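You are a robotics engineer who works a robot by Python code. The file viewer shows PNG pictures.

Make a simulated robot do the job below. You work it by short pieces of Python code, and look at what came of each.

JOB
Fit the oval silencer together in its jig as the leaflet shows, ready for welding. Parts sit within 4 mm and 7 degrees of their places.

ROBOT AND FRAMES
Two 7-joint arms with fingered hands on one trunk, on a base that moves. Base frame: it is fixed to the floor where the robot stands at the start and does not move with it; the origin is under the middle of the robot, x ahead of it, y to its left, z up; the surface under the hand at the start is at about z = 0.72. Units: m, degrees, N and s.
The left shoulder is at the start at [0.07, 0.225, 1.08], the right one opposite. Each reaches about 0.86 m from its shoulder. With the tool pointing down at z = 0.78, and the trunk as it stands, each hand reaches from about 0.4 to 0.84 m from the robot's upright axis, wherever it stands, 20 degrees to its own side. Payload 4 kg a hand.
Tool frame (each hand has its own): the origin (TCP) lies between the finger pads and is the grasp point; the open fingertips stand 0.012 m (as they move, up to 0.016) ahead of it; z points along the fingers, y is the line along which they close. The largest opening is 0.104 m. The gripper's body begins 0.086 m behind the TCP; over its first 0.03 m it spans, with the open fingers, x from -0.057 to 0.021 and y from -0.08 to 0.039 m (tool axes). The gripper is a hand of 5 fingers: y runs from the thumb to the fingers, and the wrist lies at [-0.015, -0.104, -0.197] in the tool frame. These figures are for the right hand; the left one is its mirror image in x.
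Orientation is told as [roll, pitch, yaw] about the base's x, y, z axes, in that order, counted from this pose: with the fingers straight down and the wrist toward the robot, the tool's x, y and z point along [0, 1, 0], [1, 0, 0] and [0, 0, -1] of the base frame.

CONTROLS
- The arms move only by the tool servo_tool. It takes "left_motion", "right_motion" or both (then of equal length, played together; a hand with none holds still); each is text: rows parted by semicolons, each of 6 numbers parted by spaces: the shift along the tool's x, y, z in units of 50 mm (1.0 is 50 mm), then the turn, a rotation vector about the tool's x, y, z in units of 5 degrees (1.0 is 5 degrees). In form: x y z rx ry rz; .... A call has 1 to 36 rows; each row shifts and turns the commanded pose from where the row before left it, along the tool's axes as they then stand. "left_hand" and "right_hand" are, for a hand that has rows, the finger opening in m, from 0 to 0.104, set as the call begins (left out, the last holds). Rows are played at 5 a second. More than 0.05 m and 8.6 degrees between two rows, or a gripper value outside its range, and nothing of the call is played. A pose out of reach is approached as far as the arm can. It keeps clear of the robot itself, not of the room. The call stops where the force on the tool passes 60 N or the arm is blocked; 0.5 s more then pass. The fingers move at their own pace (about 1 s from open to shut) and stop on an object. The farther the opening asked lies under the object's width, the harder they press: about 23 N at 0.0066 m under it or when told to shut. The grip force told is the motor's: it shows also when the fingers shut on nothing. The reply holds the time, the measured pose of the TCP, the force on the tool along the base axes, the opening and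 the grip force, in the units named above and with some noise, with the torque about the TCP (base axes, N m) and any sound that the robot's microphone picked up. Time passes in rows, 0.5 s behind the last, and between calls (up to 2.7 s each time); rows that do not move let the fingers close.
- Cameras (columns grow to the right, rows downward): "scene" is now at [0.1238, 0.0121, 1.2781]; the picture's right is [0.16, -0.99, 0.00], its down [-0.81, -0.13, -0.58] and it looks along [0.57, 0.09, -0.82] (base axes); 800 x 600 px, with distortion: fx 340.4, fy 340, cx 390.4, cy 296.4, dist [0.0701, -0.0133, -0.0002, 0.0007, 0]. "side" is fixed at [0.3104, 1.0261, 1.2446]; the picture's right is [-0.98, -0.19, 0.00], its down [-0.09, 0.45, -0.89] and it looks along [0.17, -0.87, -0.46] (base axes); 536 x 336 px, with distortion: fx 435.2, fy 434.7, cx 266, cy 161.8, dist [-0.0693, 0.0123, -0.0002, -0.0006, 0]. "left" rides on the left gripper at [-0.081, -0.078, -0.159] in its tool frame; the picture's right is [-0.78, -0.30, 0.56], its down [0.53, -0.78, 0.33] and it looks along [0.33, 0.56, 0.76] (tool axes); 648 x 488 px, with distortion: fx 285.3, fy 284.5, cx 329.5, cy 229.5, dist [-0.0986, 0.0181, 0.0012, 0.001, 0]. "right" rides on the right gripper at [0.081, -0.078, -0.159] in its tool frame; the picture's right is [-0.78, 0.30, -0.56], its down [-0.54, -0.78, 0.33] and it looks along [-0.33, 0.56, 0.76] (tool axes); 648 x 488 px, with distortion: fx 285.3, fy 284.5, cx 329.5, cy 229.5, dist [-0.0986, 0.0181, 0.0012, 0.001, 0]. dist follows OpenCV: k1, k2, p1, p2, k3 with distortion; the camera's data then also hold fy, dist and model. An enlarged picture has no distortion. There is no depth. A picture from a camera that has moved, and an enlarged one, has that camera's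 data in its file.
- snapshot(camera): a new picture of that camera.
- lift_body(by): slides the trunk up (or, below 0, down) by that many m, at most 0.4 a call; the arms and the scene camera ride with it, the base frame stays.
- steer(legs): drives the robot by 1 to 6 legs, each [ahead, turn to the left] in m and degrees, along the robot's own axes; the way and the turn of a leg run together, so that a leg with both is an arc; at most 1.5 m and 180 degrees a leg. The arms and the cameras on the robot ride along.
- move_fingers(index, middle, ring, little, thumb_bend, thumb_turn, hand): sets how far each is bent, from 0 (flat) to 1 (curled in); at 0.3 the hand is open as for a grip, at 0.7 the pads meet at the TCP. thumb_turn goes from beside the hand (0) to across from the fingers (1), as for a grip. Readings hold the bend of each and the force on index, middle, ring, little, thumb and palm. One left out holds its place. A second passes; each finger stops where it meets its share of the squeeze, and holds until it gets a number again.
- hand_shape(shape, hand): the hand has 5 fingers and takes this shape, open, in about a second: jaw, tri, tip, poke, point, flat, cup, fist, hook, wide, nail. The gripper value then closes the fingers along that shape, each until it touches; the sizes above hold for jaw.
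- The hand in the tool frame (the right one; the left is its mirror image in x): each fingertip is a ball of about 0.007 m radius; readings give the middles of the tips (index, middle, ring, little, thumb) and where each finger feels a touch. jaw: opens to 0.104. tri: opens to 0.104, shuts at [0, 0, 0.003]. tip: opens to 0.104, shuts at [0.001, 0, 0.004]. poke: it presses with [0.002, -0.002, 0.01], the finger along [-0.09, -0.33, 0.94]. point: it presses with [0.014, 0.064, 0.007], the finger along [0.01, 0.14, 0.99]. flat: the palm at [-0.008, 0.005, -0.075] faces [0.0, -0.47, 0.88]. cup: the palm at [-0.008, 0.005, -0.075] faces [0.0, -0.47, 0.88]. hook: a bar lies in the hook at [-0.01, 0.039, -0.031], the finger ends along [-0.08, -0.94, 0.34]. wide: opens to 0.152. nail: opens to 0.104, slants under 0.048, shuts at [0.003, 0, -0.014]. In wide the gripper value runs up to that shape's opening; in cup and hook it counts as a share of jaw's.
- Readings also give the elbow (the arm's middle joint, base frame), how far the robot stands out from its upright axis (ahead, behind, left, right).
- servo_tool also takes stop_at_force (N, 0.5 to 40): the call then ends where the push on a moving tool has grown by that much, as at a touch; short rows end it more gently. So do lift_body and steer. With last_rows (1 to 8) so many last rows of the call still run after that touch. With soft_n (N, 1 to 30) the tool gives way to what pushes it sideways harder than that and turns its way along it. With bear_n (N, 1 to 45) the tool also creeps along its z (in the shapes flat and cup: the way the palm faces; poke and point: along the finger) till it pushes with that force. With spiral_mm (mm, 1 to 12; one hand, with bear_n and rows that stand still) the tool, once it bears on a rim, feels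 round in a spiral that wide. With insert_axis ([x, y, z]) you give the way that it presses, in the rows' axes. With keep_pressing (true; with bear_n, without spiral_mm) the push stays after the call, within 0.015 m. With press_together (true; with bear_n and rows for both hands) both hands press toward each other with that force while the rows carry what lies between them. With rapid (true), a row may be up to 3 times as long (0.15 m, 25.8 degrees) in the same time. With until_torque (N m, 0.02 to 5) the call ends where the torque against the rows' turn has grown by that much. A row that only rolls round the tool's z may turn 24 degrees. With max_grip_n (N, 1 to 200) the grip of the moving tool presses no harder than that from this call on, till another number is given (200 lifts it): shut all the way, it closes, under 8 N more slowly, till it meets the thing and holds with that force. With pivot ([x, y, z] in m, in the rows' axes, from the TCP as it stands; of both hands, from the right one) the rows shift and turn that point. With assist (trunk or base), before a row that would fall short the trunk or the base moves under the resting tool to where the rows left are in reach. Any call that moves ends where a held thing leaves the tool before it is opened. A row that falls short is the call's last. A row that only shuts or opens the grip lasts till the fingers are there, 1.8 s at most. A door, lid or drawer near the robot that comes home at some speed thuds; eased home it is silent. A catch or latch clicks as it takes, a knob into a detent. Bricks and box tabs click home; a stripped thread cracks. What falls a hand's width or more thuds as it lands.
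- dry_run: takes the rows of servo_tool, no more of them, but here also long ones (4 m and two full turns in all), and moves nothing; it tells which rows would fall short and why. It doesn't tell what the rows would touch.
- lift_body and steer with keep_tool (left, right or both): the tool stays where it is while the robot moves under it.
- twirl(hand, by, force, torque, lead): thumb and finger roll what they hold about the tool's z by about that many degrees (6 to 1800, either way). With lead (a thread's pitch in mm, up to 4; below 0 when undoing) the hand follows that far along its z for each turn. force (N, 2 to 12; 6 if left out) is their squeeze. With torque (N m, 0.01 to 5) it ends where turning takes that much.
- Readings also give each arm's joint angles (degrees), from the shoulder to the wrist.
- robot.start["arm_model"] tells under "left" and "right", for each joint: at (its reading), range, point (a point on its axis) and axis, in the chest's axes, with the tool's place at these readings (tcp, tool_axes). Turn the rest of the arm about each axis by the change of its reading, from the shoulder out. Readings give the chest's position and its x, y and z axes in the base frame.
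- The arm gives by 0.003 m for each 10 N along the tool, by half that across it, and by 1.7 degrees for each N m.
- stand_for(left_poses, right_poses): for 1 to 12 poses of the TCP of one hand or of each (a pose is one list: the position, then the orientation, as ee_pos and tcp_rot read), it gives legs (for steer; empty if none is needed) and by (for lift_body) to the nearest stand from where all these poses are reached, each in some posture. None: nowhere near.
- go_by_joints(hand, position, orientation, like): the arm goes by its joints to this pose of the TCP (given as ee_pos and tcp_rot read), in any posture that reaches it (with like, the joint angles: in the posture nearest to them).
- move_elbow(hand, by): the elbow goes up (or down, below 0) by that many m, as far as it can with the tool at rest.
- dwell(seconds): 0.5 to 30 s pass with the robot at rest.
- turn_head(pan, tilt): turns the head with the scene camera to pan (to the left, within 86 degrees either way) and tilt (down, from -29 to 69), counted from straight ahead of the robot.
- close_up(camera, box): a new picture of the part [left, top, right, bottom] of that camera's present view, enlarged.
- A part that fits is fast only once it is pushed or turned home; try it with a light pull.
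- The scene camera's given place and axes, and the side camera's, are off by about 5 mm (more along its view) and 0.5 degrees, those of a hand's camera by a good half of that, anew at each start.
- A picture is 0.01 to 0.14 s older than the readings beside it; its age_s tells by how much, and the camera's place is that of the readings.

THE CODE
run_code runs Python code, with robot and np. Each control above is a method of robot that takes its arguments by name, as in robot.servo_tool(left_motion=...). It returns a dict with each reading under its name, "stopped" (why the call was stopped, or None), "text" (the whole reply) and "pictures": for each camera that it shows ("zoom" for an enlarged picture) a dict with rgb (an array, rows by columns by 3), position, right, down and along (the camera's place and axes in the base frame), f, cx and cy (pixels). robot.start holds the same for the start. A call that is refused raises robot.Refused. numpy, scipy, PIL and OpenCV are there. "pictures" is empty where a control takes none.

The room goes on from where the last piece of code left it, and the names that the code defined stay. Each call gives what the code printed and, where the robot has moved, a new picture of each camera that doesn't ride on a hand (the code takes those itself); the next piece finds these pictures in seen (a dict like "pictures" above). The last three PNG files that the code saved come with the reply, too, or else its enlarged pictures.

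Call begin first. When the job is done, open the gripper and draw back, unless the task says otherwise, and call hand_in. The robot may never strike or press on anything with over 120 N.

Request:
begin()

```text
The code runs in /workdir/runs/start0.
clock: 0.0
left_ee_pos: [0.4355, 0.4267, 1.0374]
left_tcp_rot: [0.0, 0.0, 0.1]
left_ft_force: [0.5, -1.2, 0.5]
left_wrist_torque: [-0.04, 0.02, -0.01]
left_grip_width: 0.1036
left_grip_force: 0.0
left_shape: jaw
left_bend: [0.3, 0.3, 0.3, 0.3, 0.3, 0.97]
left_finger forces: [0.1, 0.1, 0.0, 0.0, 0.0, 0.0]
left_fingertips: [[-0.0058, 0.0583, 0.0027], [0.0111, 0.0592, 0.0038], [0.0278, 0.0599, -0.0004], [0.0433, 0.0571, -0.0183], [-0.0005, -0.0589, 0.0017]]
left_joint angles: [28.2, 80.2, 9.2, 116.0, 81.4, -94.5, 24.1]
left_elbow: [0.1148, 0.5506, 1.043]
right_ee_pos: [0.585, 0.0241, 1.0131]
right_tcp_rot: [0.0, -0.1, 0.1]
right_ft_force: [0.5, -0.2, 0.9]
right_wrist_torque: [-0.01, -0.01, 0.03]
right_grip_width: 0.1036
right_grip_force: 0.0
right_shape: jaw
right_bend: [0.3, 0.3, 0.3, 0.3, 0.3, 0.97]
right_finger forces: [0.1, 0.0, 0.1, 0.0, 0.0, 0.0]
right_fingertips: [[0.0058, 0.0576, 0.0033], [-0.0114, 0.0591, 0.004], [-0.0283, 0.059, 0.0], [-0.0425, 0.0576, -0.0189], [-0.0006, -0.059, 0.0023]]
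right_joint angles: [95.6, 11.9, -74.3, 87.4, -121.1, 96.0, -110.4]
right_elbow: [0.3931, -0.2745, 1.118]
trunk travel left (down, up): [-0.575, 0.365]
robot x, y, heading: [-0.0005, 0.0022, -0.1]
stands out: [0.661, 0.27, 0.621, 0.342]
chest position: [-0.0001, 0.0003, 1.079]
chest axes: [[1.0, 0.0, -0.0002], [0.0, 1.0, -0.0002], [0.0002, 0.0002, 1.0]]
head pan, tilt: [9.1, 54.7]
at 0 s; pictures: scene, side
```

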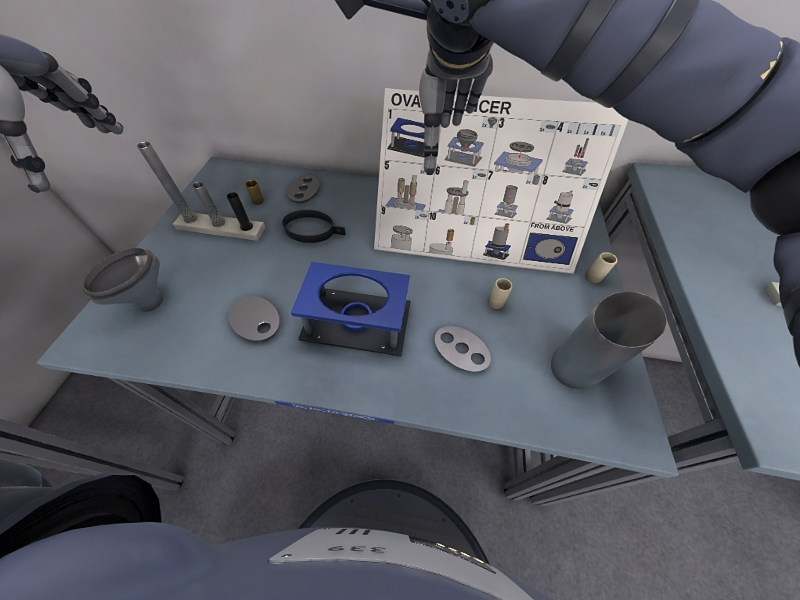

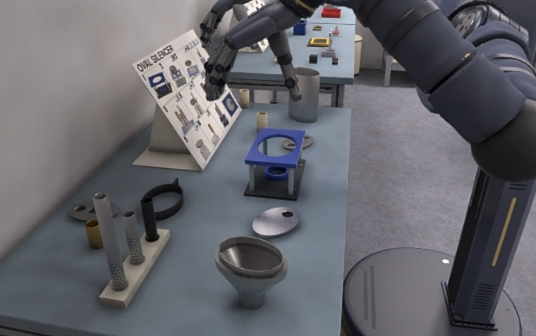

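```python
from PIL import Image
print(robot.start.keys())
print(robot.start['arm_model'])
r=robot.close_up(camera='scene', box=[370,80,630,280])
print(r.keys())
z=r['pictures']['zoom']; print({k:(v if k!='rgb' else v.shape) for k,v in z.items()})
```

```text
dict_keys(['stopped', 'text', 'clock', 'left_ee_pos', 'left_tcp_rot', 'left_ft_force', 'left_wrist_torque', 'left_grip_width', 'left_grip_force', 'left_shape', 'left_bend', 'left_finger forces', 'left_fingertips', 'left_joint angles', 'left_elbow', 'right_ee_pos', 'right_tcp_rot', 'right_ft_force', 'right_wrist_torque', 'right_grip_width', 'right_grip_force', 'right_shape', 'right_bend', 'right_finger forces', 'right_fingertips', 'right_joint angles', 'right_elbow', 'trunk travel left (down, up)', 'robot x, y, heading', 'stands out', 'chest position', 'chest axes', 'head pan, tilt', 'pictures', 'arm_model'])
{'left': {'at': [28.24, 80.24, 9.17, 115.97, 81.44, -94.46, 24.12], 'range': [[-66.0, 170.0], [-23.0, 147.0], [-147.0, 147.0], [2.0, 144.0], [-164.0, 164.0], [-115.0, 115.0], [-172.0, 172.0]], 'point': [[0.0698, 0.1548, 0.0001], [0.0698, 0.2248, 0.0001], [0.0778, 0.3224, -0.0146], [0.1122, 0.5506, -0.037], [0.188, 0.5281, 0.0261], [0.3313, 0.4422, 0.1547], [0.3645, 0.4422, 0.1108]], 'axis': [[0.0, -1.0, -0.0002], [0.8809, -0.0001, 0.4734], [-0.0802, -0.9856, 0.1491], [0.601, -0.1672, -0.7816], [-0.6798, 0.4074, -0.6099], [-0.3262, -0.9127, -0.2461], [-0.602, -0.0001, 0.7985]], 'slides': [False, False, False, False, False, False, False], 'tcp': [0.4358, 0.4273, -0.0425], 'tool_axes': [[-0.0002, 1.0, 0.0001], [1.0, 0.0002, 0.0002], [0.0002, 0.0001, -1.0]]}, 'right': {'at': [95.65, 11.87, -74.3, 87.42, -121.15, 96.03, -110.43], 'range': [[-66.0, 170.0], [-23.0, 147.0], [-147.0, 147.0], [2.0, 144.0], [-164.0, 164.0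], [-115.0, 115.0], [-172.0, 172.0]], 'point': [[0.0698, -0.1552, 0.0], [0.0698, -0.2252, 0.0], [0.1662, -0.2456, 0.0096], [0.3946, -0.2742, 0.0376], [0.4351, -0.1867, 0.0684], [0.4802, 0.0097, 0.1301], [0.5133, 0.0097, 0.0862]], 'axis': [[0.0, -1.0, -0.0002], [0.0986, 0.0002, -0.9951], [0.9739, -0.2056, 0.0964], [-0.1503, -0.265, 0.9525], [0.2139, 0.9319, 0.293], [-0.7483, 0.3491, -0.564], [0.6019, 0.0002, -0.7986]], 'slides': [False, False, False, False, False, False, False], 'tcp': [0.5847, 0.0247, -0.0671], 'tool_axes': [[-0.0001, 1.0, 0.0001], [1.0, 0.0001, 0.0001], [0.0001, 0.0001, -1.0]]}}
dict_keys(['stopped', 'text', '3.08 times; it has an f, cx and cy of its own', 'pictures'])
{'position': array([0.1238, 0.0121, 1.2781]), 'right': array([ 1.590e-01, -9.873e-01,  2.000e-04]), 'down': array([-0.8055, -0.1298, -0.5782]), 'along': array([ 0.5709,  0.0918, -0.8159]), 'f': 1048.3, 'cx': 73.6, 'cy': 650.4, 'age_s': 0.094, 'rgb': (602, 800, 3)}
at 0 s; pictures: 002_zoom.png
```

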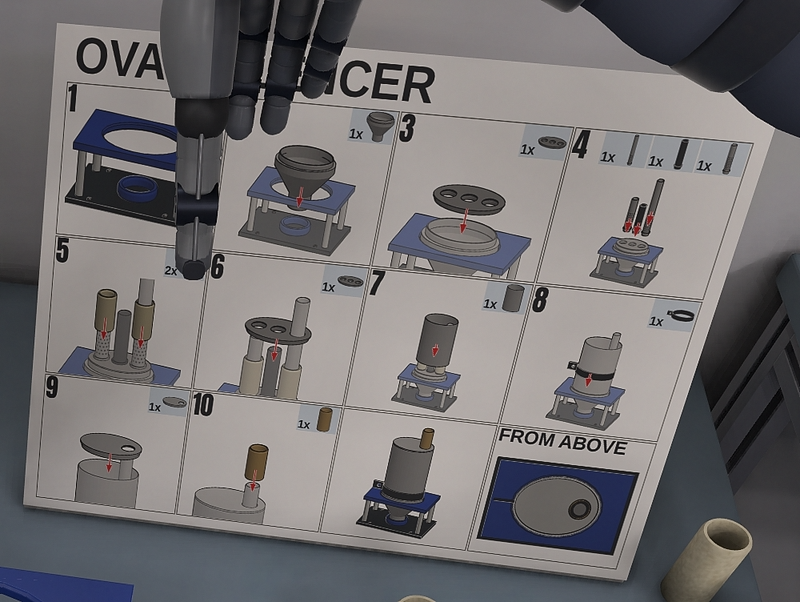

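```python
def zoom(cam, box, name=None):
    r=robot.close_up(camera=cam, box=list(box))
    z=r['pictures']['zoom']
    if name: Image.fromarray(z['rgb']).save(name)
    return z
z1=zoom('scene',[490,105,630,215],'a.png')
z2=zoom('scene',[370,150,510,260],'b.png')
z3=zoom('scene',[470,170,610,280],'c.png')
print(robot.start['pictures'].keys())
for k,p in robot.start['pictures'].items(): print(k,{kk:(v if kk!='rgb' else v.shape) for kk,v in p.items()})
```

```text
dict_keys(['scene', 'right', 'left', 'side'])
scene {'position': array([0.1238, 0.0121, 1.2781]), 'right': array([ 1.590e-01, -9.873e-01,  2.000e-04]), 'down': array([-0.8055, -0.1298, -0.5782]), 'along': array([ 0.5709,  0.0918, -0.8159]), 'f': 340.4, 'cx': 390.4, 'cy': 296.4, 'fy': 340.0, 'dist': array([ 0.0701, -0.0133, -0.0002,  0.0007,  0.    ]), 'model': 'radial', 'age_s': 0.094, 'rgb': (600, 800, 3)}
right {'position': array([0.5067, 0.1068, 1.1713]), 'right': array([ 0.2958, -0.776 ,  0.557 ]), 'down': array([-0.7779, -0.5341, -0.3311]), 'along': array([ 0.5544, -0.3355, -0.7617]), 'f': 285.3, 'cx': 329.5, 'cy': 229.5, 'fy': 284.5, 'dist': array([-0.0986,  0.0181,  0.0012,  0.001 ,  0.    ]), 'model': 'radial', 'age_s': 0.091, 'rgb': (488, 648, 3)}
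left {'position': array([0.3582, 0.3472, 1.1962]), 'right': array([-0.2967, -0.7776, -0.5545]), 'down': array([-0.7768,  0.5342, -0.3335]), 'along': array([ 0.5555,  0.3317, -0.7625]), 'f': 285.3, 'cx': 329.5, 'cy': 229.5, 'fy': 284.5, 'dist': array([-0.0986,  0.0181,  0.0012,  0.001 ,  0.    ]), 'model': 'radial', 'age_s': 0.086, 'rgb': (488, 648, 3)}
side {'position': array([0.3104, 1.0261, 1.2446]), 'right': array([-0.9822, -0.1877,  0.    ]), 'down': array([-0.0867,  0.4537, -0.8869]), 'along': array([ 0.1665, -0.8712, -0.4619]), 'f': 435.2, 'cx': 266.0, 'cy': 161.8, 'fy': 434.7, 'dist': array([-0.0693,  0.0123, -0.0002, -0.0006,  0.    ]), 'model': 'radial', 'age_s': 0.069, 'rgb': (336, 536, 3)}
at 0 s; pictures: a.png, b.png, c.png
```

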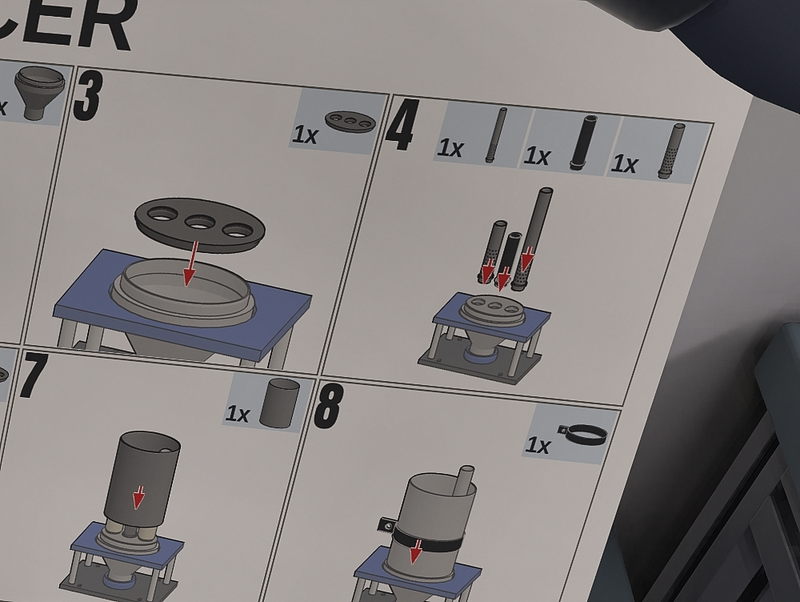

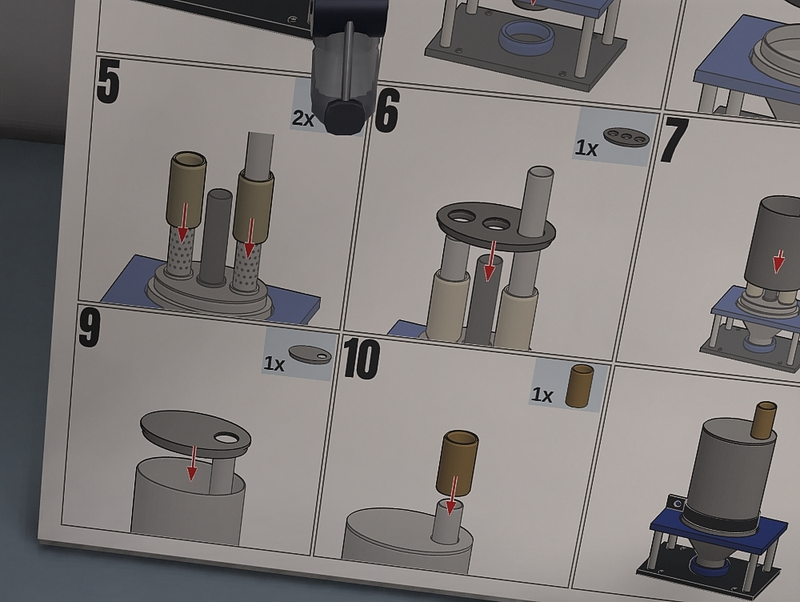

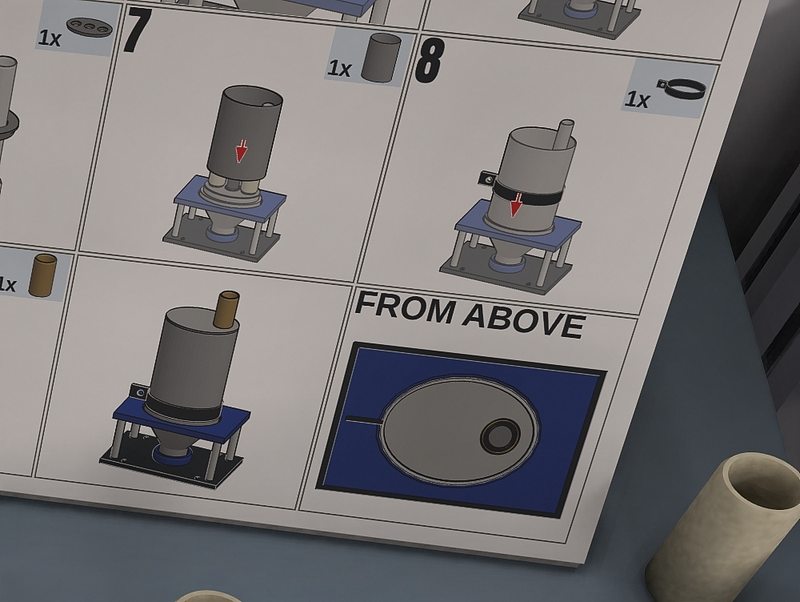

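```python
z1=zoom('scene',[60,130,260,330],'a.png')
z2=zoom('scene',[220,160,420,370],'b.png')
z3=zoom('scene',[420,240,680,420],'c.png')
```

```text
at 0 s; pictures: a.png, b.png, c.png
```

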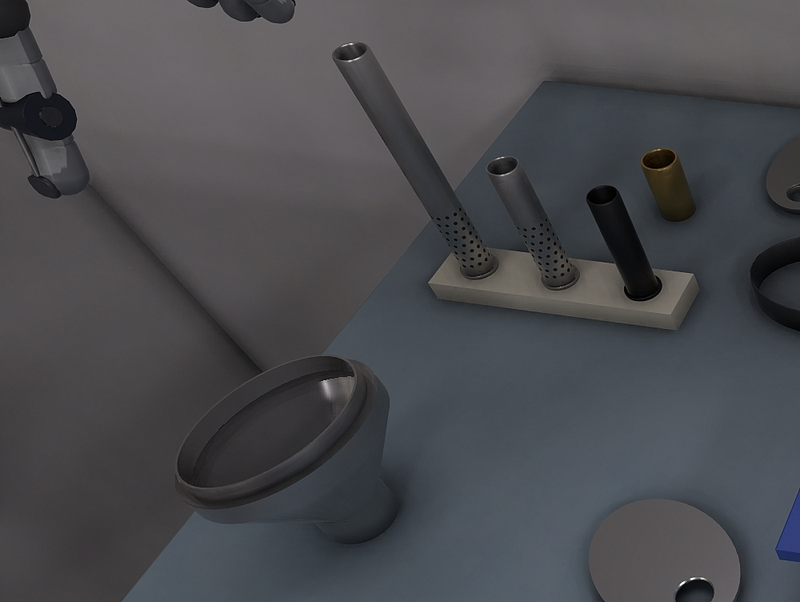

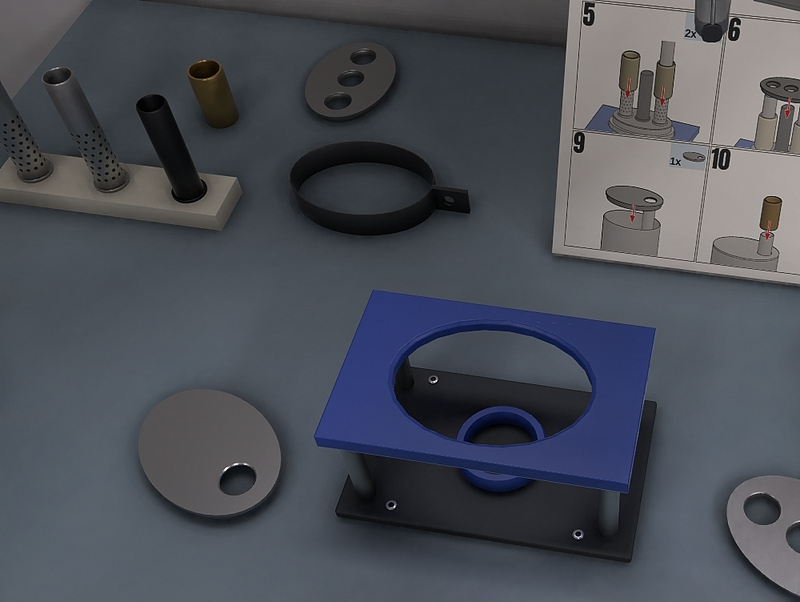

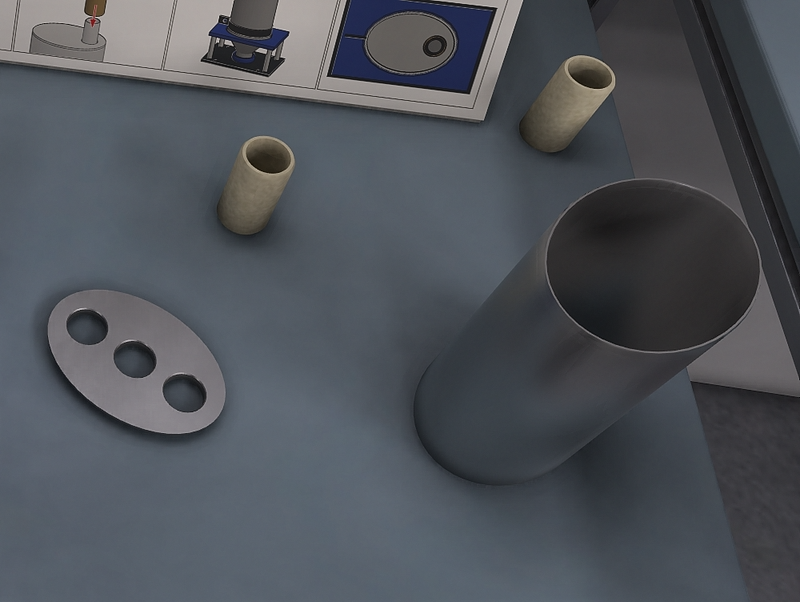

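```python
z1=zoom('side',[60,160,320,320],'a.png')
Image.fromarray(robot.start['pictures']['left']['rgb']).save('b.png')
Image.fromarray(robot.start['pictures']['right']['rgb']).save('c.png')
```

```text
at 0 s; pictures: a.png, b.png, c.png
```

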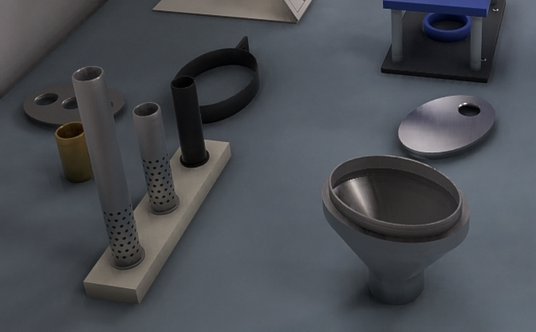

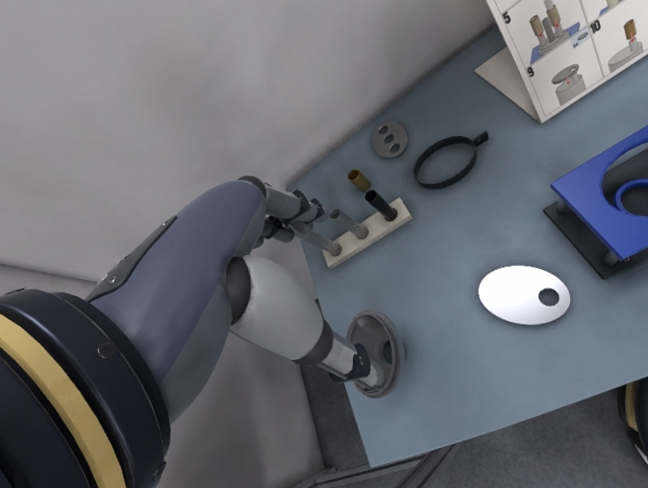

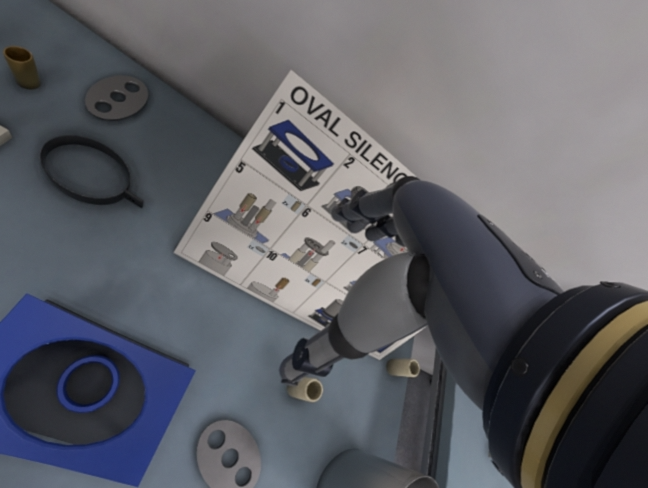

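```python
lib = r'''
import numpy as np, cv2, pickle, time
from PIL import Image, ImageDraw
from scipy.spatial.transform import Rotation as Rot
from scipy.optimize import least_squares
np.set_printoptions(precision=4, suppress=True, linewidth=160)
R0=np.array([[0,1,0],[1,0,0],[0,0,-1.]]).T
def rpy2R(rpy): return Rot.from_euler('xyz',rpy,degrees=True).as_matrix()@R0
def R2rpy(R): return Rot.from_matrix(R@R0.T).as_euler('xyz',degrees=True)
def Rz(a): return Rot.from_euler('z',a,degrees=True).as_matrix()
def Rx(a): return Rot.from_euler('x',a,degrees=True).as_matrix()
def Ry(a): return Rot.from_euler('y',a,degrees=True).as_matrix()
def camR(p):
    M=np.array([p['right'],p['down'],p['along']],float).T
    U,S,Vt=np.linalg.svd(M); return U@Vt
def KD(p):
    K=np.array([[p['f'],0,p['cx']],[0,p.get('fy',p['f']),p['cy']],[0,0,1.]])
    return K,np.array(p.get('dist',np.zeros(5)),float)
def proj(p,X):
    X=np.atleast_2d(np.array(X,float)); Xc=(X-p['position'])@camR(p)
    K,D=KD(p); x=Xc[:,0]/Xc[:,2]; y=Xc[:,1]/Xc[:,2]; r2=x*x+y*y
    k=1+D[0]*r2+D[1]*r2*r2+D[4]*r2**3
    xd=x*k+2*D[2]*x*y+D[3]*(r2+2*x*x); yd=y*k+D[2]*(r2+2*y*y)+2*D[3]*x*y
    return np.c_[K[0,0]*xd+K[0,2],K[1,1]*yd+K[1,2]]
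def ray(p,uv):
    uv=np.atleast_2d(np.array(uv,float)); K,D=KD(p)
    xd=(uv[:,0]-K[0,2])/K[0,0]; yd=(uv[:,1]-K[1,2])/K[1,1]; x=xd.copy(); y=yd.copy()
    for i in range(30):
        r2=x*x+y*y; k=1+D[0]*r2+D[1]*r2*r2+D[4]*r2**3
        x=(xd-2*D[2]*x*y-D[3]*(r2+2*x*x))/k; y=(yd-D[2]*(r2+2*y*y)-2*D[3]*x*y)/k
    d=np.c_[x,y,np.ones(len(x))]@camR(p).T
    return d/np.linalg.norm(d,axis=1)[:,None]
def onz(p,uv,z):
    d=ray(p,uv); t=(z-p['position'][2])/d[:,2]
    return p['position']+d*t[:,None]
def tri(obs):
    A=np.zeros((3,3)); b=np.zeros(3)
    for p,uv in obs:
        d=ray(p,uv)[0]; M=np.eye(3)-np.outer(d,d); A+=M; b+=M@p['position']
    X=np.linalg.solve(A,b)
    return X,[np.round(proj(p,X)[0]-np.array(uv),1) for p,uv in obs]
def ortho(p,x0,x1,y0,y1,z,res=0.0005):
    xs=np.arange(x1,x0,-res); ys=np.arange(y1,y0,-res)
    X,Y=np.meshgrid(xs,ys,indexing='ij')
    uv=proj(p,np.c_[X.ravel(),Y.ravel(),np.full(X.size,z)]).astype(np.float32)
    return cv2.remap(p['rgb'],uv[:,0].reshape(X.shape),uv[:,1].reshape(X.shape),cv2.INTER_CUBIC)
def save(img,name):
    if isinstance(img,dict): img=img['rgb']
    Image.fromarray(np.ascontiguousarray(img)).save(name)
def gamma(img,g=0.6):
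    return (255*(img/255.)**g).astype(np.uint8)
'''
open('lib.py','w').write(lib); exec(lib)
S=robot.start['pictures']
sc,sd,lf,rt=S['scene'],S['side'],S['left'],S['right']
pts={'cone':(150,297),'cap':(254,318),'baf1':(463,349),'baf2':(303,189),'band':(307,228),'sl1':(498,303),'sl2':(594,276),'shell':(578,370),'brass':(257,200),'long':(189,218),'mid':(218,222),'black':(245,226),'jigFL':(298,338),'jigFR':(401,356)}
for k,v in pts.items(): print(k,onz(sc,v,0.72)[0])
print('jig top FL',tri([(sc,(292,312)),(sd,(297,165))]))
print('jig top BL',tri([(sc,(312,262)),(sd,(245,160)),(rt,(28,294))]))
print('jig top BR',tri([(sc,(410,275)),(sd,(263,128)),(rt,(194,370))]))
print('jig top FR',tri([(sc,(401,328)),(sd,(305,130)),(rt,(137,484))]))
print('long top',tri([(sc,(144,146)),(sd,(101,196))]))
print('mid top',tri([(sc,(197,185)),(sd,(129,213))]))
print('black top',tri([(sc,(232,196)),(sd,(147,200))]))
print('brass top',tri([(sc,(251,184)),(sd,(92,223))]))
save(ortho(sc,0.3,0.95,-0.5,0.75,0.72,0.001),'a.png')
```

```text
cone [0.4382 0.5376 0.72  ]
cap [0.4231 0.3233 0.72  ]
baf1 [ 0.4202 -0.0728  0.72  ]
baf2 [0.811  0.3488 0.72  ]
band [0.6761 0.2975 0.72  ]
sl1 [ 0.5322 -0.1367  0.72  ]
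sl2 [ 0.6312 -0.3286  0.72  ]
shell [ 0.4129 -0.266   0.72  ]
brass [0.7502 0.4466 0.72  ]
long [0.6611 0.5748 0.72  ]
mid [0.6601 0.5047 0.72  ]
black [0.6582 0.4393 0.72  ]
jigFL [0.3945 0.2278 0.72  ]
jigFR [0.3885 0.0355 0.72  ]
jig top FL (array([0.3963, 0.2164, 0.8129]), [array([ 0.5, -1.5]), array([1. , 0.6])])
jig top BL (array([0.5082, 0.2155, 0.8118]), [array([ 1.2, -2.2]), array([1.5, 1.3]), array([-1.5, -0.3])])
jig top BR (array([0.506 , 0.0385, 0.8125]), [array([ 0. , -2.4]), array([0.3, 1.3]), array([0.4, 2.6])])
jig top FR (array([0.3982, 0.0387, 0.8144]), [array([ 0.4, -4. ]), array([1.1, 1.9]), array([0.4, 3.7])])
long top (array([0.643 , 0.5506, 0.9115]), [array([-0. , -1.1]), array([0.8, 0.9])])
mid top (array([0.6418, 0.4867, 0.8391]), [array([ 0.1, -1.2]), array([1., 1.])])
black top (array([0.6415, 0.421 , 0.823 ]), [array([ 0.2, -1.4]), array([1.1, 1.1])])
brass top (array([0.7489, 0.4425, 0.7718]), [array([ 0.1, -1.6]), array([1.3, 1.4])])
at 0 s; pictures: a.png
```

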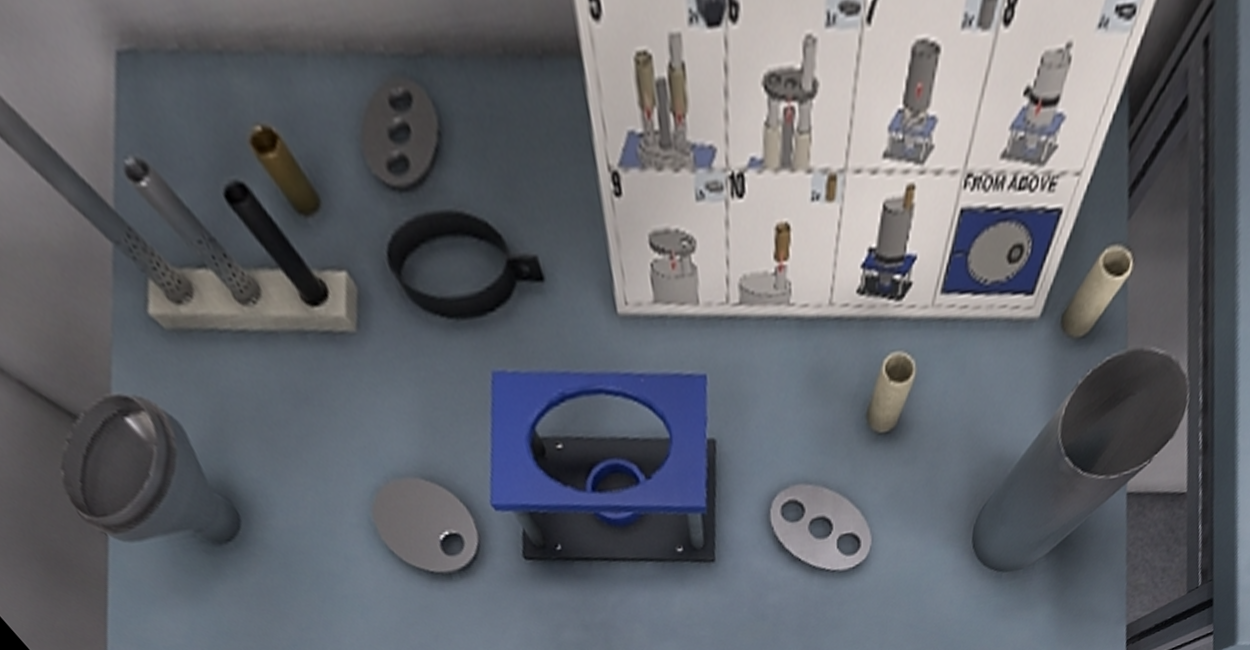

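```python
for i in range(5):
    r=robot.dwell(seconds=0.5)
    s=robot.snapshot(camera='right'); p=s['pictures']['right']
    print(r['right_ee_pos'],r['right_tcp_rot'],r['right_ft_force'],r['right_joint angles'],r['chest position'],r['robot x, y, heading'])
    print('   ',p['position'],p['right'],p['along'])
print(s.keys()); print(s['text']); print(r['text'])
```

```text
[0.5849, 0.0242, 1.0132] [0.0, -0.1, 0.1] [0.6, 0.1, -0.6] [95.7, 11.9, -74.3, 87.4, -121.1, 96.0, -110.4] [-0.0001, 0.0003, 1.079] [-0.0005, 0.0022, -0.1]
    [0.5066 0.1069 1.1714] [ 0.2959 -0.7759  0.5571] [ 0.5546 -0.3354 -0.7615]
[0.585, 0.0242, 1.0131] [0.0, -0.1, 0.1] [-0.1, -0.3, -0.4] [95.7, 11.9, -74.3, 87.4, -121.1, 96.0, -110.4] [-0.0001, 0.0003, 1.079] [-0.0005, 0.0022, -0.1]
    [0.5066 0.1068 1.1714] [ 0.2959 -0.776   0.5571] [ 0.5544 -0.3354 -0.7616]
[0.585, 0.0241, 1.0131] [0.0, -0.1, 0.1] [0.4, -0.6, 0.1] [95.6, 11.9, -74.3, 87.4, -121.1, 96.0, -110.4] [-0.0001, 0.0003, 1.079] [-0.0005, 0.0022, -0.1]
    [0.5067 0.1068 1.1713] [ 0.2959 -0.776   0.557 ] [ 0.5544 -0.3355 -0.7617]
[0.585, 0.0241, 1.0131] [0.0, -0.1, 0.1] [0.6, -1.0, -0.2] [95.6, 11.9, -74.3, 87.4, -121.1, 96.0, -110.4] [-0.0001, 0.0003, 1.079] [-0.0005, 0.0022, -0.1]
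    [0.5067 0.1068 1.1713] [ 0.2958 -0.776   0.557 ] [ 0.5544 -0.3355 -0.7616]
[0.585, 0.0241, 1.0131] [0.0, -0.1, 0.1] [-0.3, 0.5, 0.7] [95.6, 11.9, -74.3, 87.4, -121.1, 96.0, -110.4] [-0.0001, 0.0003, 1.079] [-0.0005, 0.0022, -0.1]
    [0.5067 0.1068 1.1713] [ 0.2958 -0.776   0.557 ] [ 0.5544 -0.3355 -0.7616]
dict_keys(['stopped', 'text', 'taken', 'pictures'])
taken
clock: 2.5
left_ee_pos: [0.4355, 0.4267, 1.0374]
left_tcp_rot: [0.0, 0.0, 0.1]
left_ft_force: [0.5, -0.2, -0.1]
left_mean force: [0.43, -0.5, 0.25]
left_wrist_torque: [-0.01, 0.0, 0.01]
left_grip_width: 0.1036
left_grip_force: 0.1
left_shape: jaw
left_bend: [0.3, 0.3, 0.3, 0.3, 0.3, 0.97]
left_finger forces: [0.1, 0.0, 0.0, 0.0, 0.1, 0.1]
left_fingertips: [[-0.0058, 0.0583, 0.0027], [0.0111, 0.0592, 0.0038], [0.0278, 0.0599, -0.0004], [0.0433, 0.0571, -0.0183], [-0.0005, -0.0589, 0.0017]]
left_joint angles: [28.2, 80.2, 9.2, 116.0, 81.4, -94.5, 24.1]
left_elbow: [0.1148, 0.5506, 1.043]
right_ee_pos: [0.585, 0.0241, 1.0131]
right_tcp_rot: [0.0, -0.1, 0.1]
right_ft_force: [-0.3, 0.5, 0.7]
right_mean force: [-0.05, 0.08, -0.01]
right_wrist_torque: [-0.01, -0.01, -0.01]
right_grip_width: 0.1036
right_grip_force: 0.0
right_shape: jaw
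right_bend: [0.3, 0.3, 0.3, 0.3, 0.3, 0.97]
right_finger forces: [0.0, 0.0, 0.0, 0.1, 0.0, 0.0]
right_fingertips: [[0.0058, 0.0576, 0.0033], [-0.0114, 0.0591, 0.004], [-0.0283, 0.059, 0.0], [-0.0425, 0.0576, -0.0189], [-0.0006, -0.059, 0.0023]]
right_joint angles: [95.6, 11.9, -74.3, 87.4, -121.1, 96.0, -110.4]
right_elbow: [0.3931, -0.2745, 1.118]
trunk travel left (down, up): [-0.575, 0.365]
robot x, y, heading: [-0.0005, 0.0022, -0.1]
stands out: [0.661, 0.27, 0.621, 0.342]
chest position: [-0.0001, 0.0003, 1.079]
chest axes: [[1.0, 0.0, -0.0002], [0.0, 1.0, -0.0002], [0.0002, 0.0002, 1.0]]
head pan, tilt: [9.1, 54.7]
at 3 s; pictures: scene, side
```

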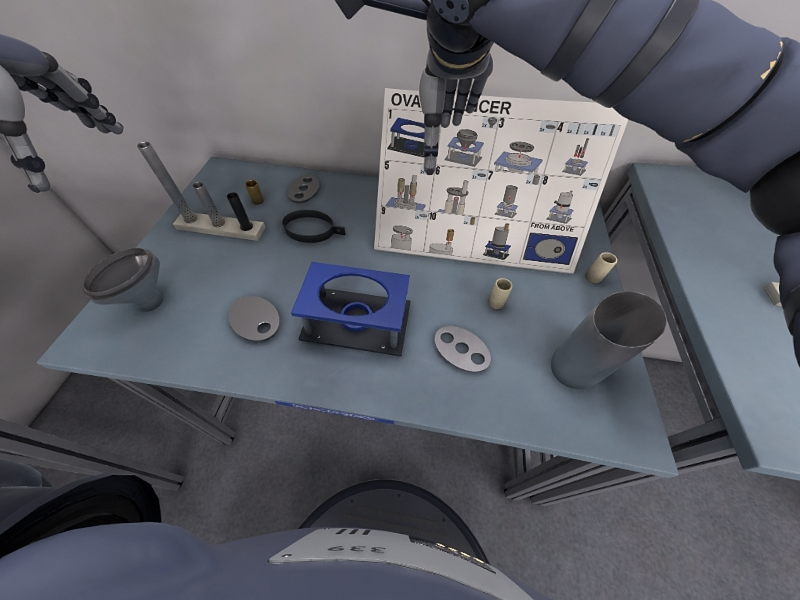

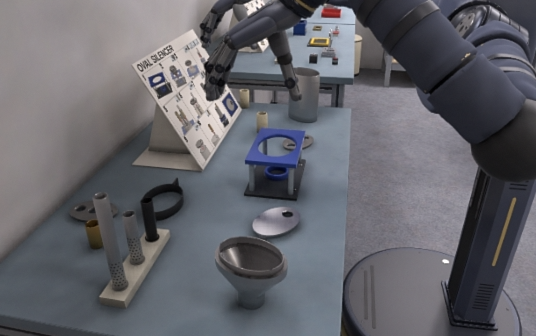

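```python
lib2 = r'''
ST={}
def upd(r):
    for k,v in r.items():
        if k not in('pictures','text'): ST[k]=v
    return r
def rd(s=0.5): return upd(robot.dwell(seconds=s))
def pose(h): return np.array(ST[h+'_ee_pos'],float), rpy2R(ST[h+'_tcp_rot'])
def show(h,extra=''):
    print(h,'p',np.round(ST[h+'_ee_pos'],4),'rpy',ST[h+'_tcp_rot'],'F',ST[h+'_ft_force'],'T',ST[h+'_wrist_torque'],'w',ST[h+'_grip_width'],'g',ST[h+'_grip_force'],'stop:',ST.get('stopped'),extra)
def showf(h):
    print(h,ST[h+'_shape'],'bend',ST[h+'_bend'],'ff',ST[h+'_finger forces'],'\n   tips',ST[h+'_fingertips'],{k:v for k,v in ST.items() if k.startswith(h) and 'touch' in k})
def showj(h): print(h,'q',ST[h+'_joint angles'],'elbow',ST[h+'_elbow'],'chest',ST['chest position'])
def path(p0,Ra,p1,Rb,step=0.02,astep=5,ease=True,nmin=1):
    w=Rot.from_matrix(Ra.T@Rb).as_rotvec(); d=np.linalg.norm(p1-p0); a=np.degrees(np.linalg.norm(w))
    n=max(nmin,int(np.ceil(max(d/step,a/astep)-1e-9)))
    if ease and n>=3:
        v=np.ones(n+2); v[[0,-1]]=0.35; v[[1,-2]]=0.7
    else: v=np.ones(n)
    s=np.cumsum(v)/v.sum()
    return [(p0+(p1-p0)*t, Ra@Rot.from_rotvec(w*t).as_matrix()) for t in s]
def torows(p0,Ra,P):
    rows=[]
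    for p,R in P:
        d=Ra.T@(p-p0)/0.05; w=np.degrees(Rot.from_matrix(Ra.T@R).as_rotvec())/5
        rows.append(' '.join('%.5f'%x for x in np.r_[d,w])); p0,Ra=p,R
    return rows
def play(h,rows,grip=None,**kw):
    for i in range(0,len(rows),36):
        a={h+'_motion':'; '.join(rows[i:i+36])}
        if grip is not None and i==0: a[h+'_hand']=grip
        r=upd(robot.servo_tool(**a,**kw))
        if r['stopped']: print('STOPPED',r['stopped']); break
    snd=[l for l in r['text'].split('\n') if 'sound' in l.lower() or 'heard' in l.lower() or 'short' in l.lower()]
    if snd: print(snd)
    return r
def wprows(h,wps,step=0.02,astep=5,ease=True):
    p0,Ra=pose(h); P=[]; p,R=p0,Ra
    for pp,RR in wps:
        pp=p if pp is None else np.array(pp,float)
        RR=R if RR is None else (rpy2R(RR) if np.ndim(RR)==1 else RR)
        P+=path(p,R,pp,RR,step,astep,ease); p,R=pp,RR
    return torows(p0,Ra,P),(p,R)
def dry(h,wps):
    rows,_=wprows(h,wps,step=0.15,astep=25,ease=False)
    r=robot.dry_run(**{h+'_motion':'; '.join(rows)}); return r['text']
def go(h,p=None,R=None,step=0.02,astep=5,grip=None,fix=False,quiet=False,**kw):
    return gow(h,[(p,R)],step,astep,grip,fix,quiet,**kw)
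def gow(h,wps,step=0.02,astep=5,grip=None,fix=False,quiet=False,**kw):
    rows,(p,R)=wprows(h,wps,step,astep)
    r=play(h,rows,grip,**kw)
    if fix and not r['stopped']:
        q,Q=pose(h)
        if np.linalg.norm(q-p)<0.006:
            r=play(h,torows(q,Q,[(p,R),(p,R)]))
    q,Q=pose(h); e=np.linalg.norm(q-p); a=np.degrees(Rot.from_matrix(Q.T@R).magnitude())
    if not quiet or e>0.003: show(h,'err %.1fmm %.1fdeg'%(e*1000,a))
    return r
def rel(h,d,**kw): return go(h,pose(h)[0]+np.array(d,float),None,**kw)
def hold(h,n=3,grip=None,**kw): return play(h,['0 0 0 0 0 0']*n,grip,**kw)
def snap(cam): return robot.snapshot(camera=cam)['pictures'][cam]
AM=robot.start['arm_model']
def fk(h,q):
    m=AM[h]; R=np.eye(3); t=np.zeros(3); pts=[]
    for i in range(7):
        a=np.array(m['axis'][i]); a=a/np.linalg.norm(a); c=np.array(m['point'][i])
        pts.append(R@c+t)
        Ri=Rot.from_rotvec(a*np.radians(q[i]-m['at'][i])).as_matrix()
        t=t+R@(c-Ri@c); R=R@Ri
    return R@np.array(m['tcp'])+t, R@np.array(m['tool_axes']).T, np.array(pts)
def ik(h,p,R,chest,q0,w=0.002):
    m=AM[h]; lo,hi=np.array(m['range']).T; mid=(lo+hi)/2
    def f(q):
        a,B,_=fk(h,q)
        return np.r_[(a+chest-p)*100,Rot.from_matrix(B.T@R).as_rotvec()*30,0.05*((q-mid)/((hi-lo)/2))**3]
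    s=least_squares(f,np.clip(q0,lo+1e-3,hi-1e-3),bounds=(lo,hi))
    return s.x,np.linalg.norm(s.fun[:6]),np.min(np.minimum(s.x-lo,hi-s.x))
'''
open('lib2.py','w').write(lib2); exec(lib2)
rd()
print('leaflet TL',tri([(sc,(385,88)),(sd,(133,68)),(rt,(292,70))]))
print('leaflet BL',tri([(sc,(374,249)),(sd,(203,169)),(rt,(174,253))]))
print('leaflet BR',tri([(sc,(575,273)),(sd,(242,109))]))
print('shell top',tri([(sc,(630,319)),(sd,(306,72))]))
print('sl1 top',tri([(sc,(504,284)),(sd,(263,114)),(rt,(312,390))]))
print('sl2 top',tri([(sc,(609,258)),(sd,(245,91)),(rt,(412,368))]))
print('cone top',tri([(sc,(121,272)),(sd,(251,254))]))
z=zoom('scene',[260,370,410,450],'a.png')
z=zoom('scene',[380,100,480,180],'b.png')
```

```text
leaflet TL (array([0.7904, 0.13  , 0.9807]), [array([-0.3, -0.4]), array([-0.2, -0.1]), array([-0. ,  1.1])])
leaflet BL (array([0.6357, 0.1295, 0.7294]), [array([ 0.7, -2.6]), array([1.8, 1.7]), array([-0.2, -0.1])])
leaflet BR (array([ 0.6372, -0.292 ,  0.7288]), [array([ 1.3, -4.1]), array([1.8, 1.9])])
shell top (array([ 0.4295, -0.2717,  0.8731]), [array([ 1.4, -4.5]), array([1.5, 1.5])])
sl1 top (array([ 0.5381, -0.1315,  0.7813]), [array([-0.3, -2.8]), array([0.8, 1.6]), array([1.5, 1.7])])
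sl2 top (array([ 0.6368, -0.3287,  0.7785]), [array([-0.1, -3.4]), array([1.1, 2.1]), array([1.9, 1. ])])
cone top (array([0.4275, 0.5221, 0.8163]), [array([ 0.7, -1.5]), array([1.5, 0.9])])
at 3 s; pictures: scene, side, a.png, b.png
```

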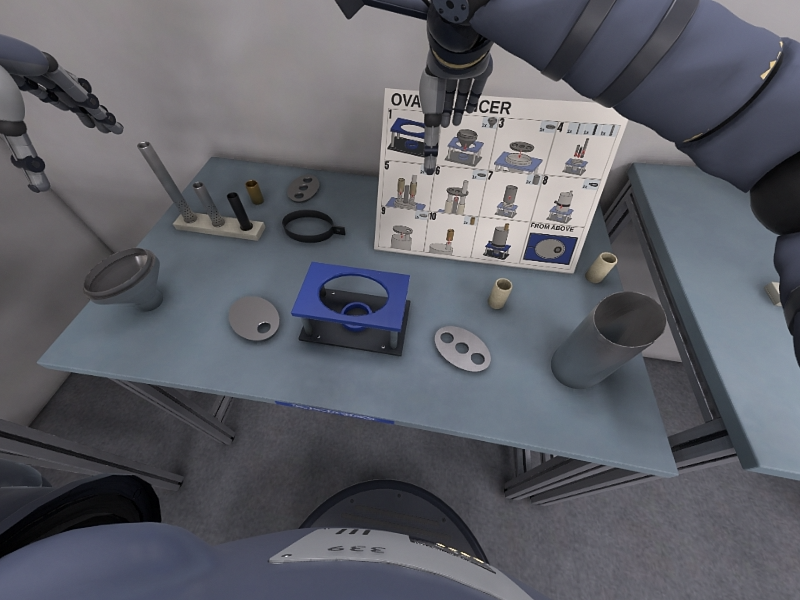

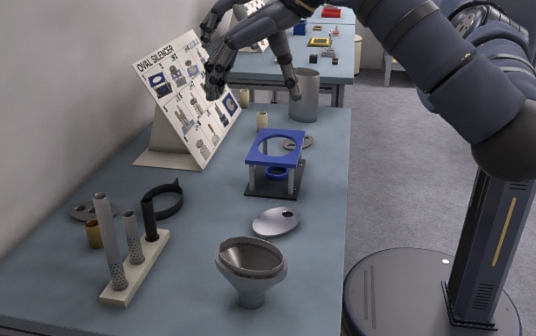

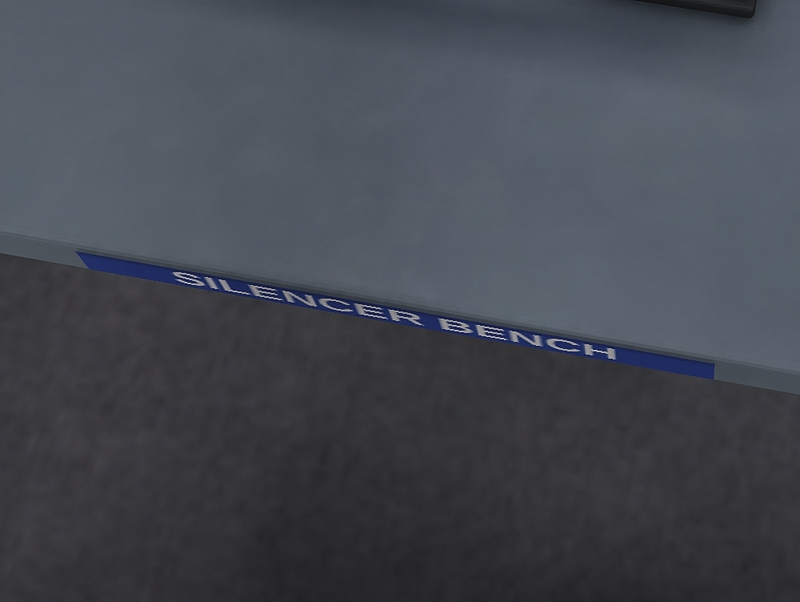

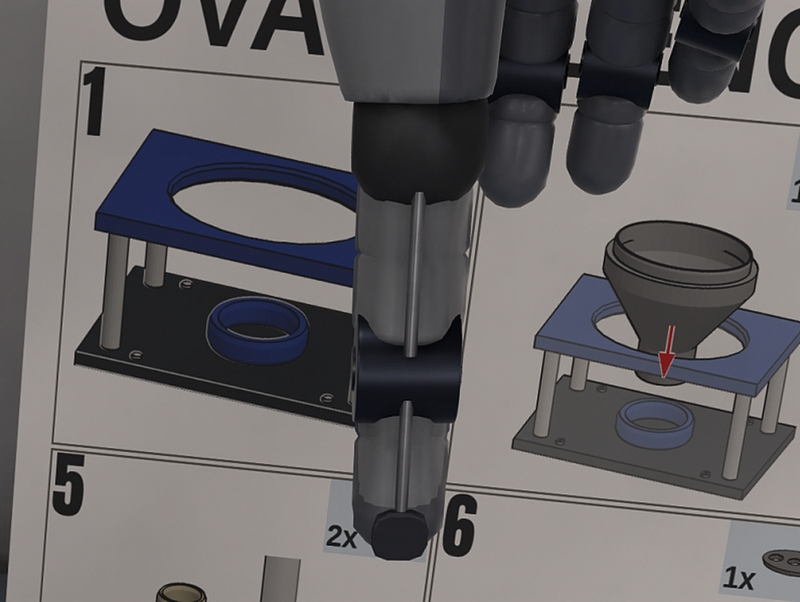

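```python
lib3 = r'''
def zoomat(cam,X,half,p=None,minw=None):
    p=p or snap(cam); X=np.array(X,float)
    H,W=p['rgb'].shape[:2]
    c=proj(p,X)[0]; dist=(X-p['position'])@camR(p)[:,2]
    hh=half/dist*p['f']; hh=max(hh,H/12); hw=hh*W/H
    hh=min(hh,H/2); hw=min(hw,W/2)
    cx=np.clip(c[0],hw,W-hw); cy=np.clip(c[1],hh,H-hh)
    z=robot.close_up(camera=cam,box=[int(max(0,cx-hw)),int(max(0,cy-hh)),int(min(W,cx+hw)),int(min(H,cy+hh))])['pictures']['zoom']
    z['cam']=cam
    return z
def tile(ims,cols=2,w=None):
    ims=[i['rgb'] if isinstance(i,dict) else i for i in ims]
    if w: ims=[cv2.resize(i,(w,int(i.shape[0]*w/i.shape[1])),interpolation=cv2.INTER_AREA if w<i.shape[1] else cv2.INTER_CUBIC) for i in ims]
    H=max(i.shape[0] for i in ims); W=max(i.shape[1] for i in ims); rows=(len(ims)+cols-1)//cols
    o=np.zeros((rows*H,cols*W,3),np.uint8)
    for k,i in enumerate(ims): o[k//cols*H:k//cols*H+i.shape[0],k%cols*W:k%cols*W+i.shape[1]]=i
    return o
'''
open('lib3.py','w').write(lib3); exec(lib3)
CV=[]
LC=np.array([0.713,-0.08,0.855])
def calview(cam):
    p=snap(cam); p['cam']=cam; p['st']=dict(ST)
    zs=[p]
    for X in [LC+[0,0.1,0],LC+[0,-0.1,0],[0.452,0.128,0.77]]:
        c=proj(p,X)[0]; H,W=p['rgb'].shape[:2]
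        if 0<c[0]<W and 0<c[1]<H and (np.array(X)-p['position'])@p['along']>0.05:
            zs.append(zoomat(cam,X,0.12,p))
    CV.append(zs); return p
ims=[calview('right')]; calview('scene'); calview('side')
upd(robot.lift_body(by=0.12)); show('right'); show('left'); showj('right')
ims.append(calview('right')); calview('scene')
for p_,r_ in [([0.5,-0.1,1.05],[0,0,0]),([0.52,-0.25,1.05],[0,0,40])]:
    print(dry('right',[(p_,r_)]))
    go('right',p_,r_); showj('right')
    ims.append(calview('right'))
save(tile(ims),'a.png')
```

```text
right p [0.584  0.0254 1.1313] rpy [0.0, -0.1, 0.1] F [-0.3, 1.0, -0.2] T [0.01, 0.0, -0.01] w 0.1036 g 0.2 stop: None 
left p [0.4369 0.428  1.157 ] rpy [-0.1, 0.0, 0.1] F [0.1, 0.2, -0.2] T [0.0, 0.01, 0.01] w 0.1036 g 0.2 stop: None 
right q [95.7, 11.9, -74.4, 87.5, -121.1, 96.0, -110.4] elbow [0.3958, -0.2741, 1.2408] chest [0.0007, 0.0, 1.1992]
every row is in reach
right fingertips at the last pose, as now bent (base frame): [[0.558, -0.094, 1.048], [0.559, -0.111, 1.047], [0.559, -0.128, 1.051], [0.557, -0.143, 1.07], [0.441, -0.1, 1.05]]
right p [ 0.4997 -0.0999  1.0518] rpy [0.0, -0.1, 0.1] F [0.1, 0.2, -0.2] T [-0.02, 0.01, -0.02] w 0.1036 g 0.0 stop: None err 1.8mm 0.1deg
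right q [86.2, 38.2, -76.1, 121.6, -123.4, 95.2, -102.1] elbow [0.3396, -0.412, 1.189] chest [0.0002, -0.0003, 1.1992]
right hand would fall short: row 2 (row 2: joint 7 at its end (1 is at the shoulder); short by 0.006 m and 2.0 degrees; another posture of the arm reaches the last pose; with assist the robot looks for a place from which the rows are in reach)
right fingertips at the last pose, as now bent (base frame): [[0.561, -0.209, 1.047], [0.573, -0.221, 1.046], [0.584, -0.234, 1.05], [0.592, -0.247, 1.069], [0.475, -0.288, 1.048]]
['right hand out of reach, approached as far as the arm can: row 10 (row 10: joint 7 at its end (1 is at the shoulder); short by 0.006 m and 2.0 degrees)']
right p [ 0.5189 -0.2441  1.0512] rpy [0.0, 0.1, 38.1] F [0.4, -0.3, 0.4] T [-0.04, -0.01, -0.01] w 0.1036 g 0.0 stop: None err 6.1mm 1.9deg
right q [94.3, 67.5, -86.0, 111.9, -90.0, 60.1, -172.5] elbow [0.2156, -0.5213, 1.2122] chest [0.0006, 0.0004, 1.1986]
at 10 s; pictures: scene, side, a.png
```

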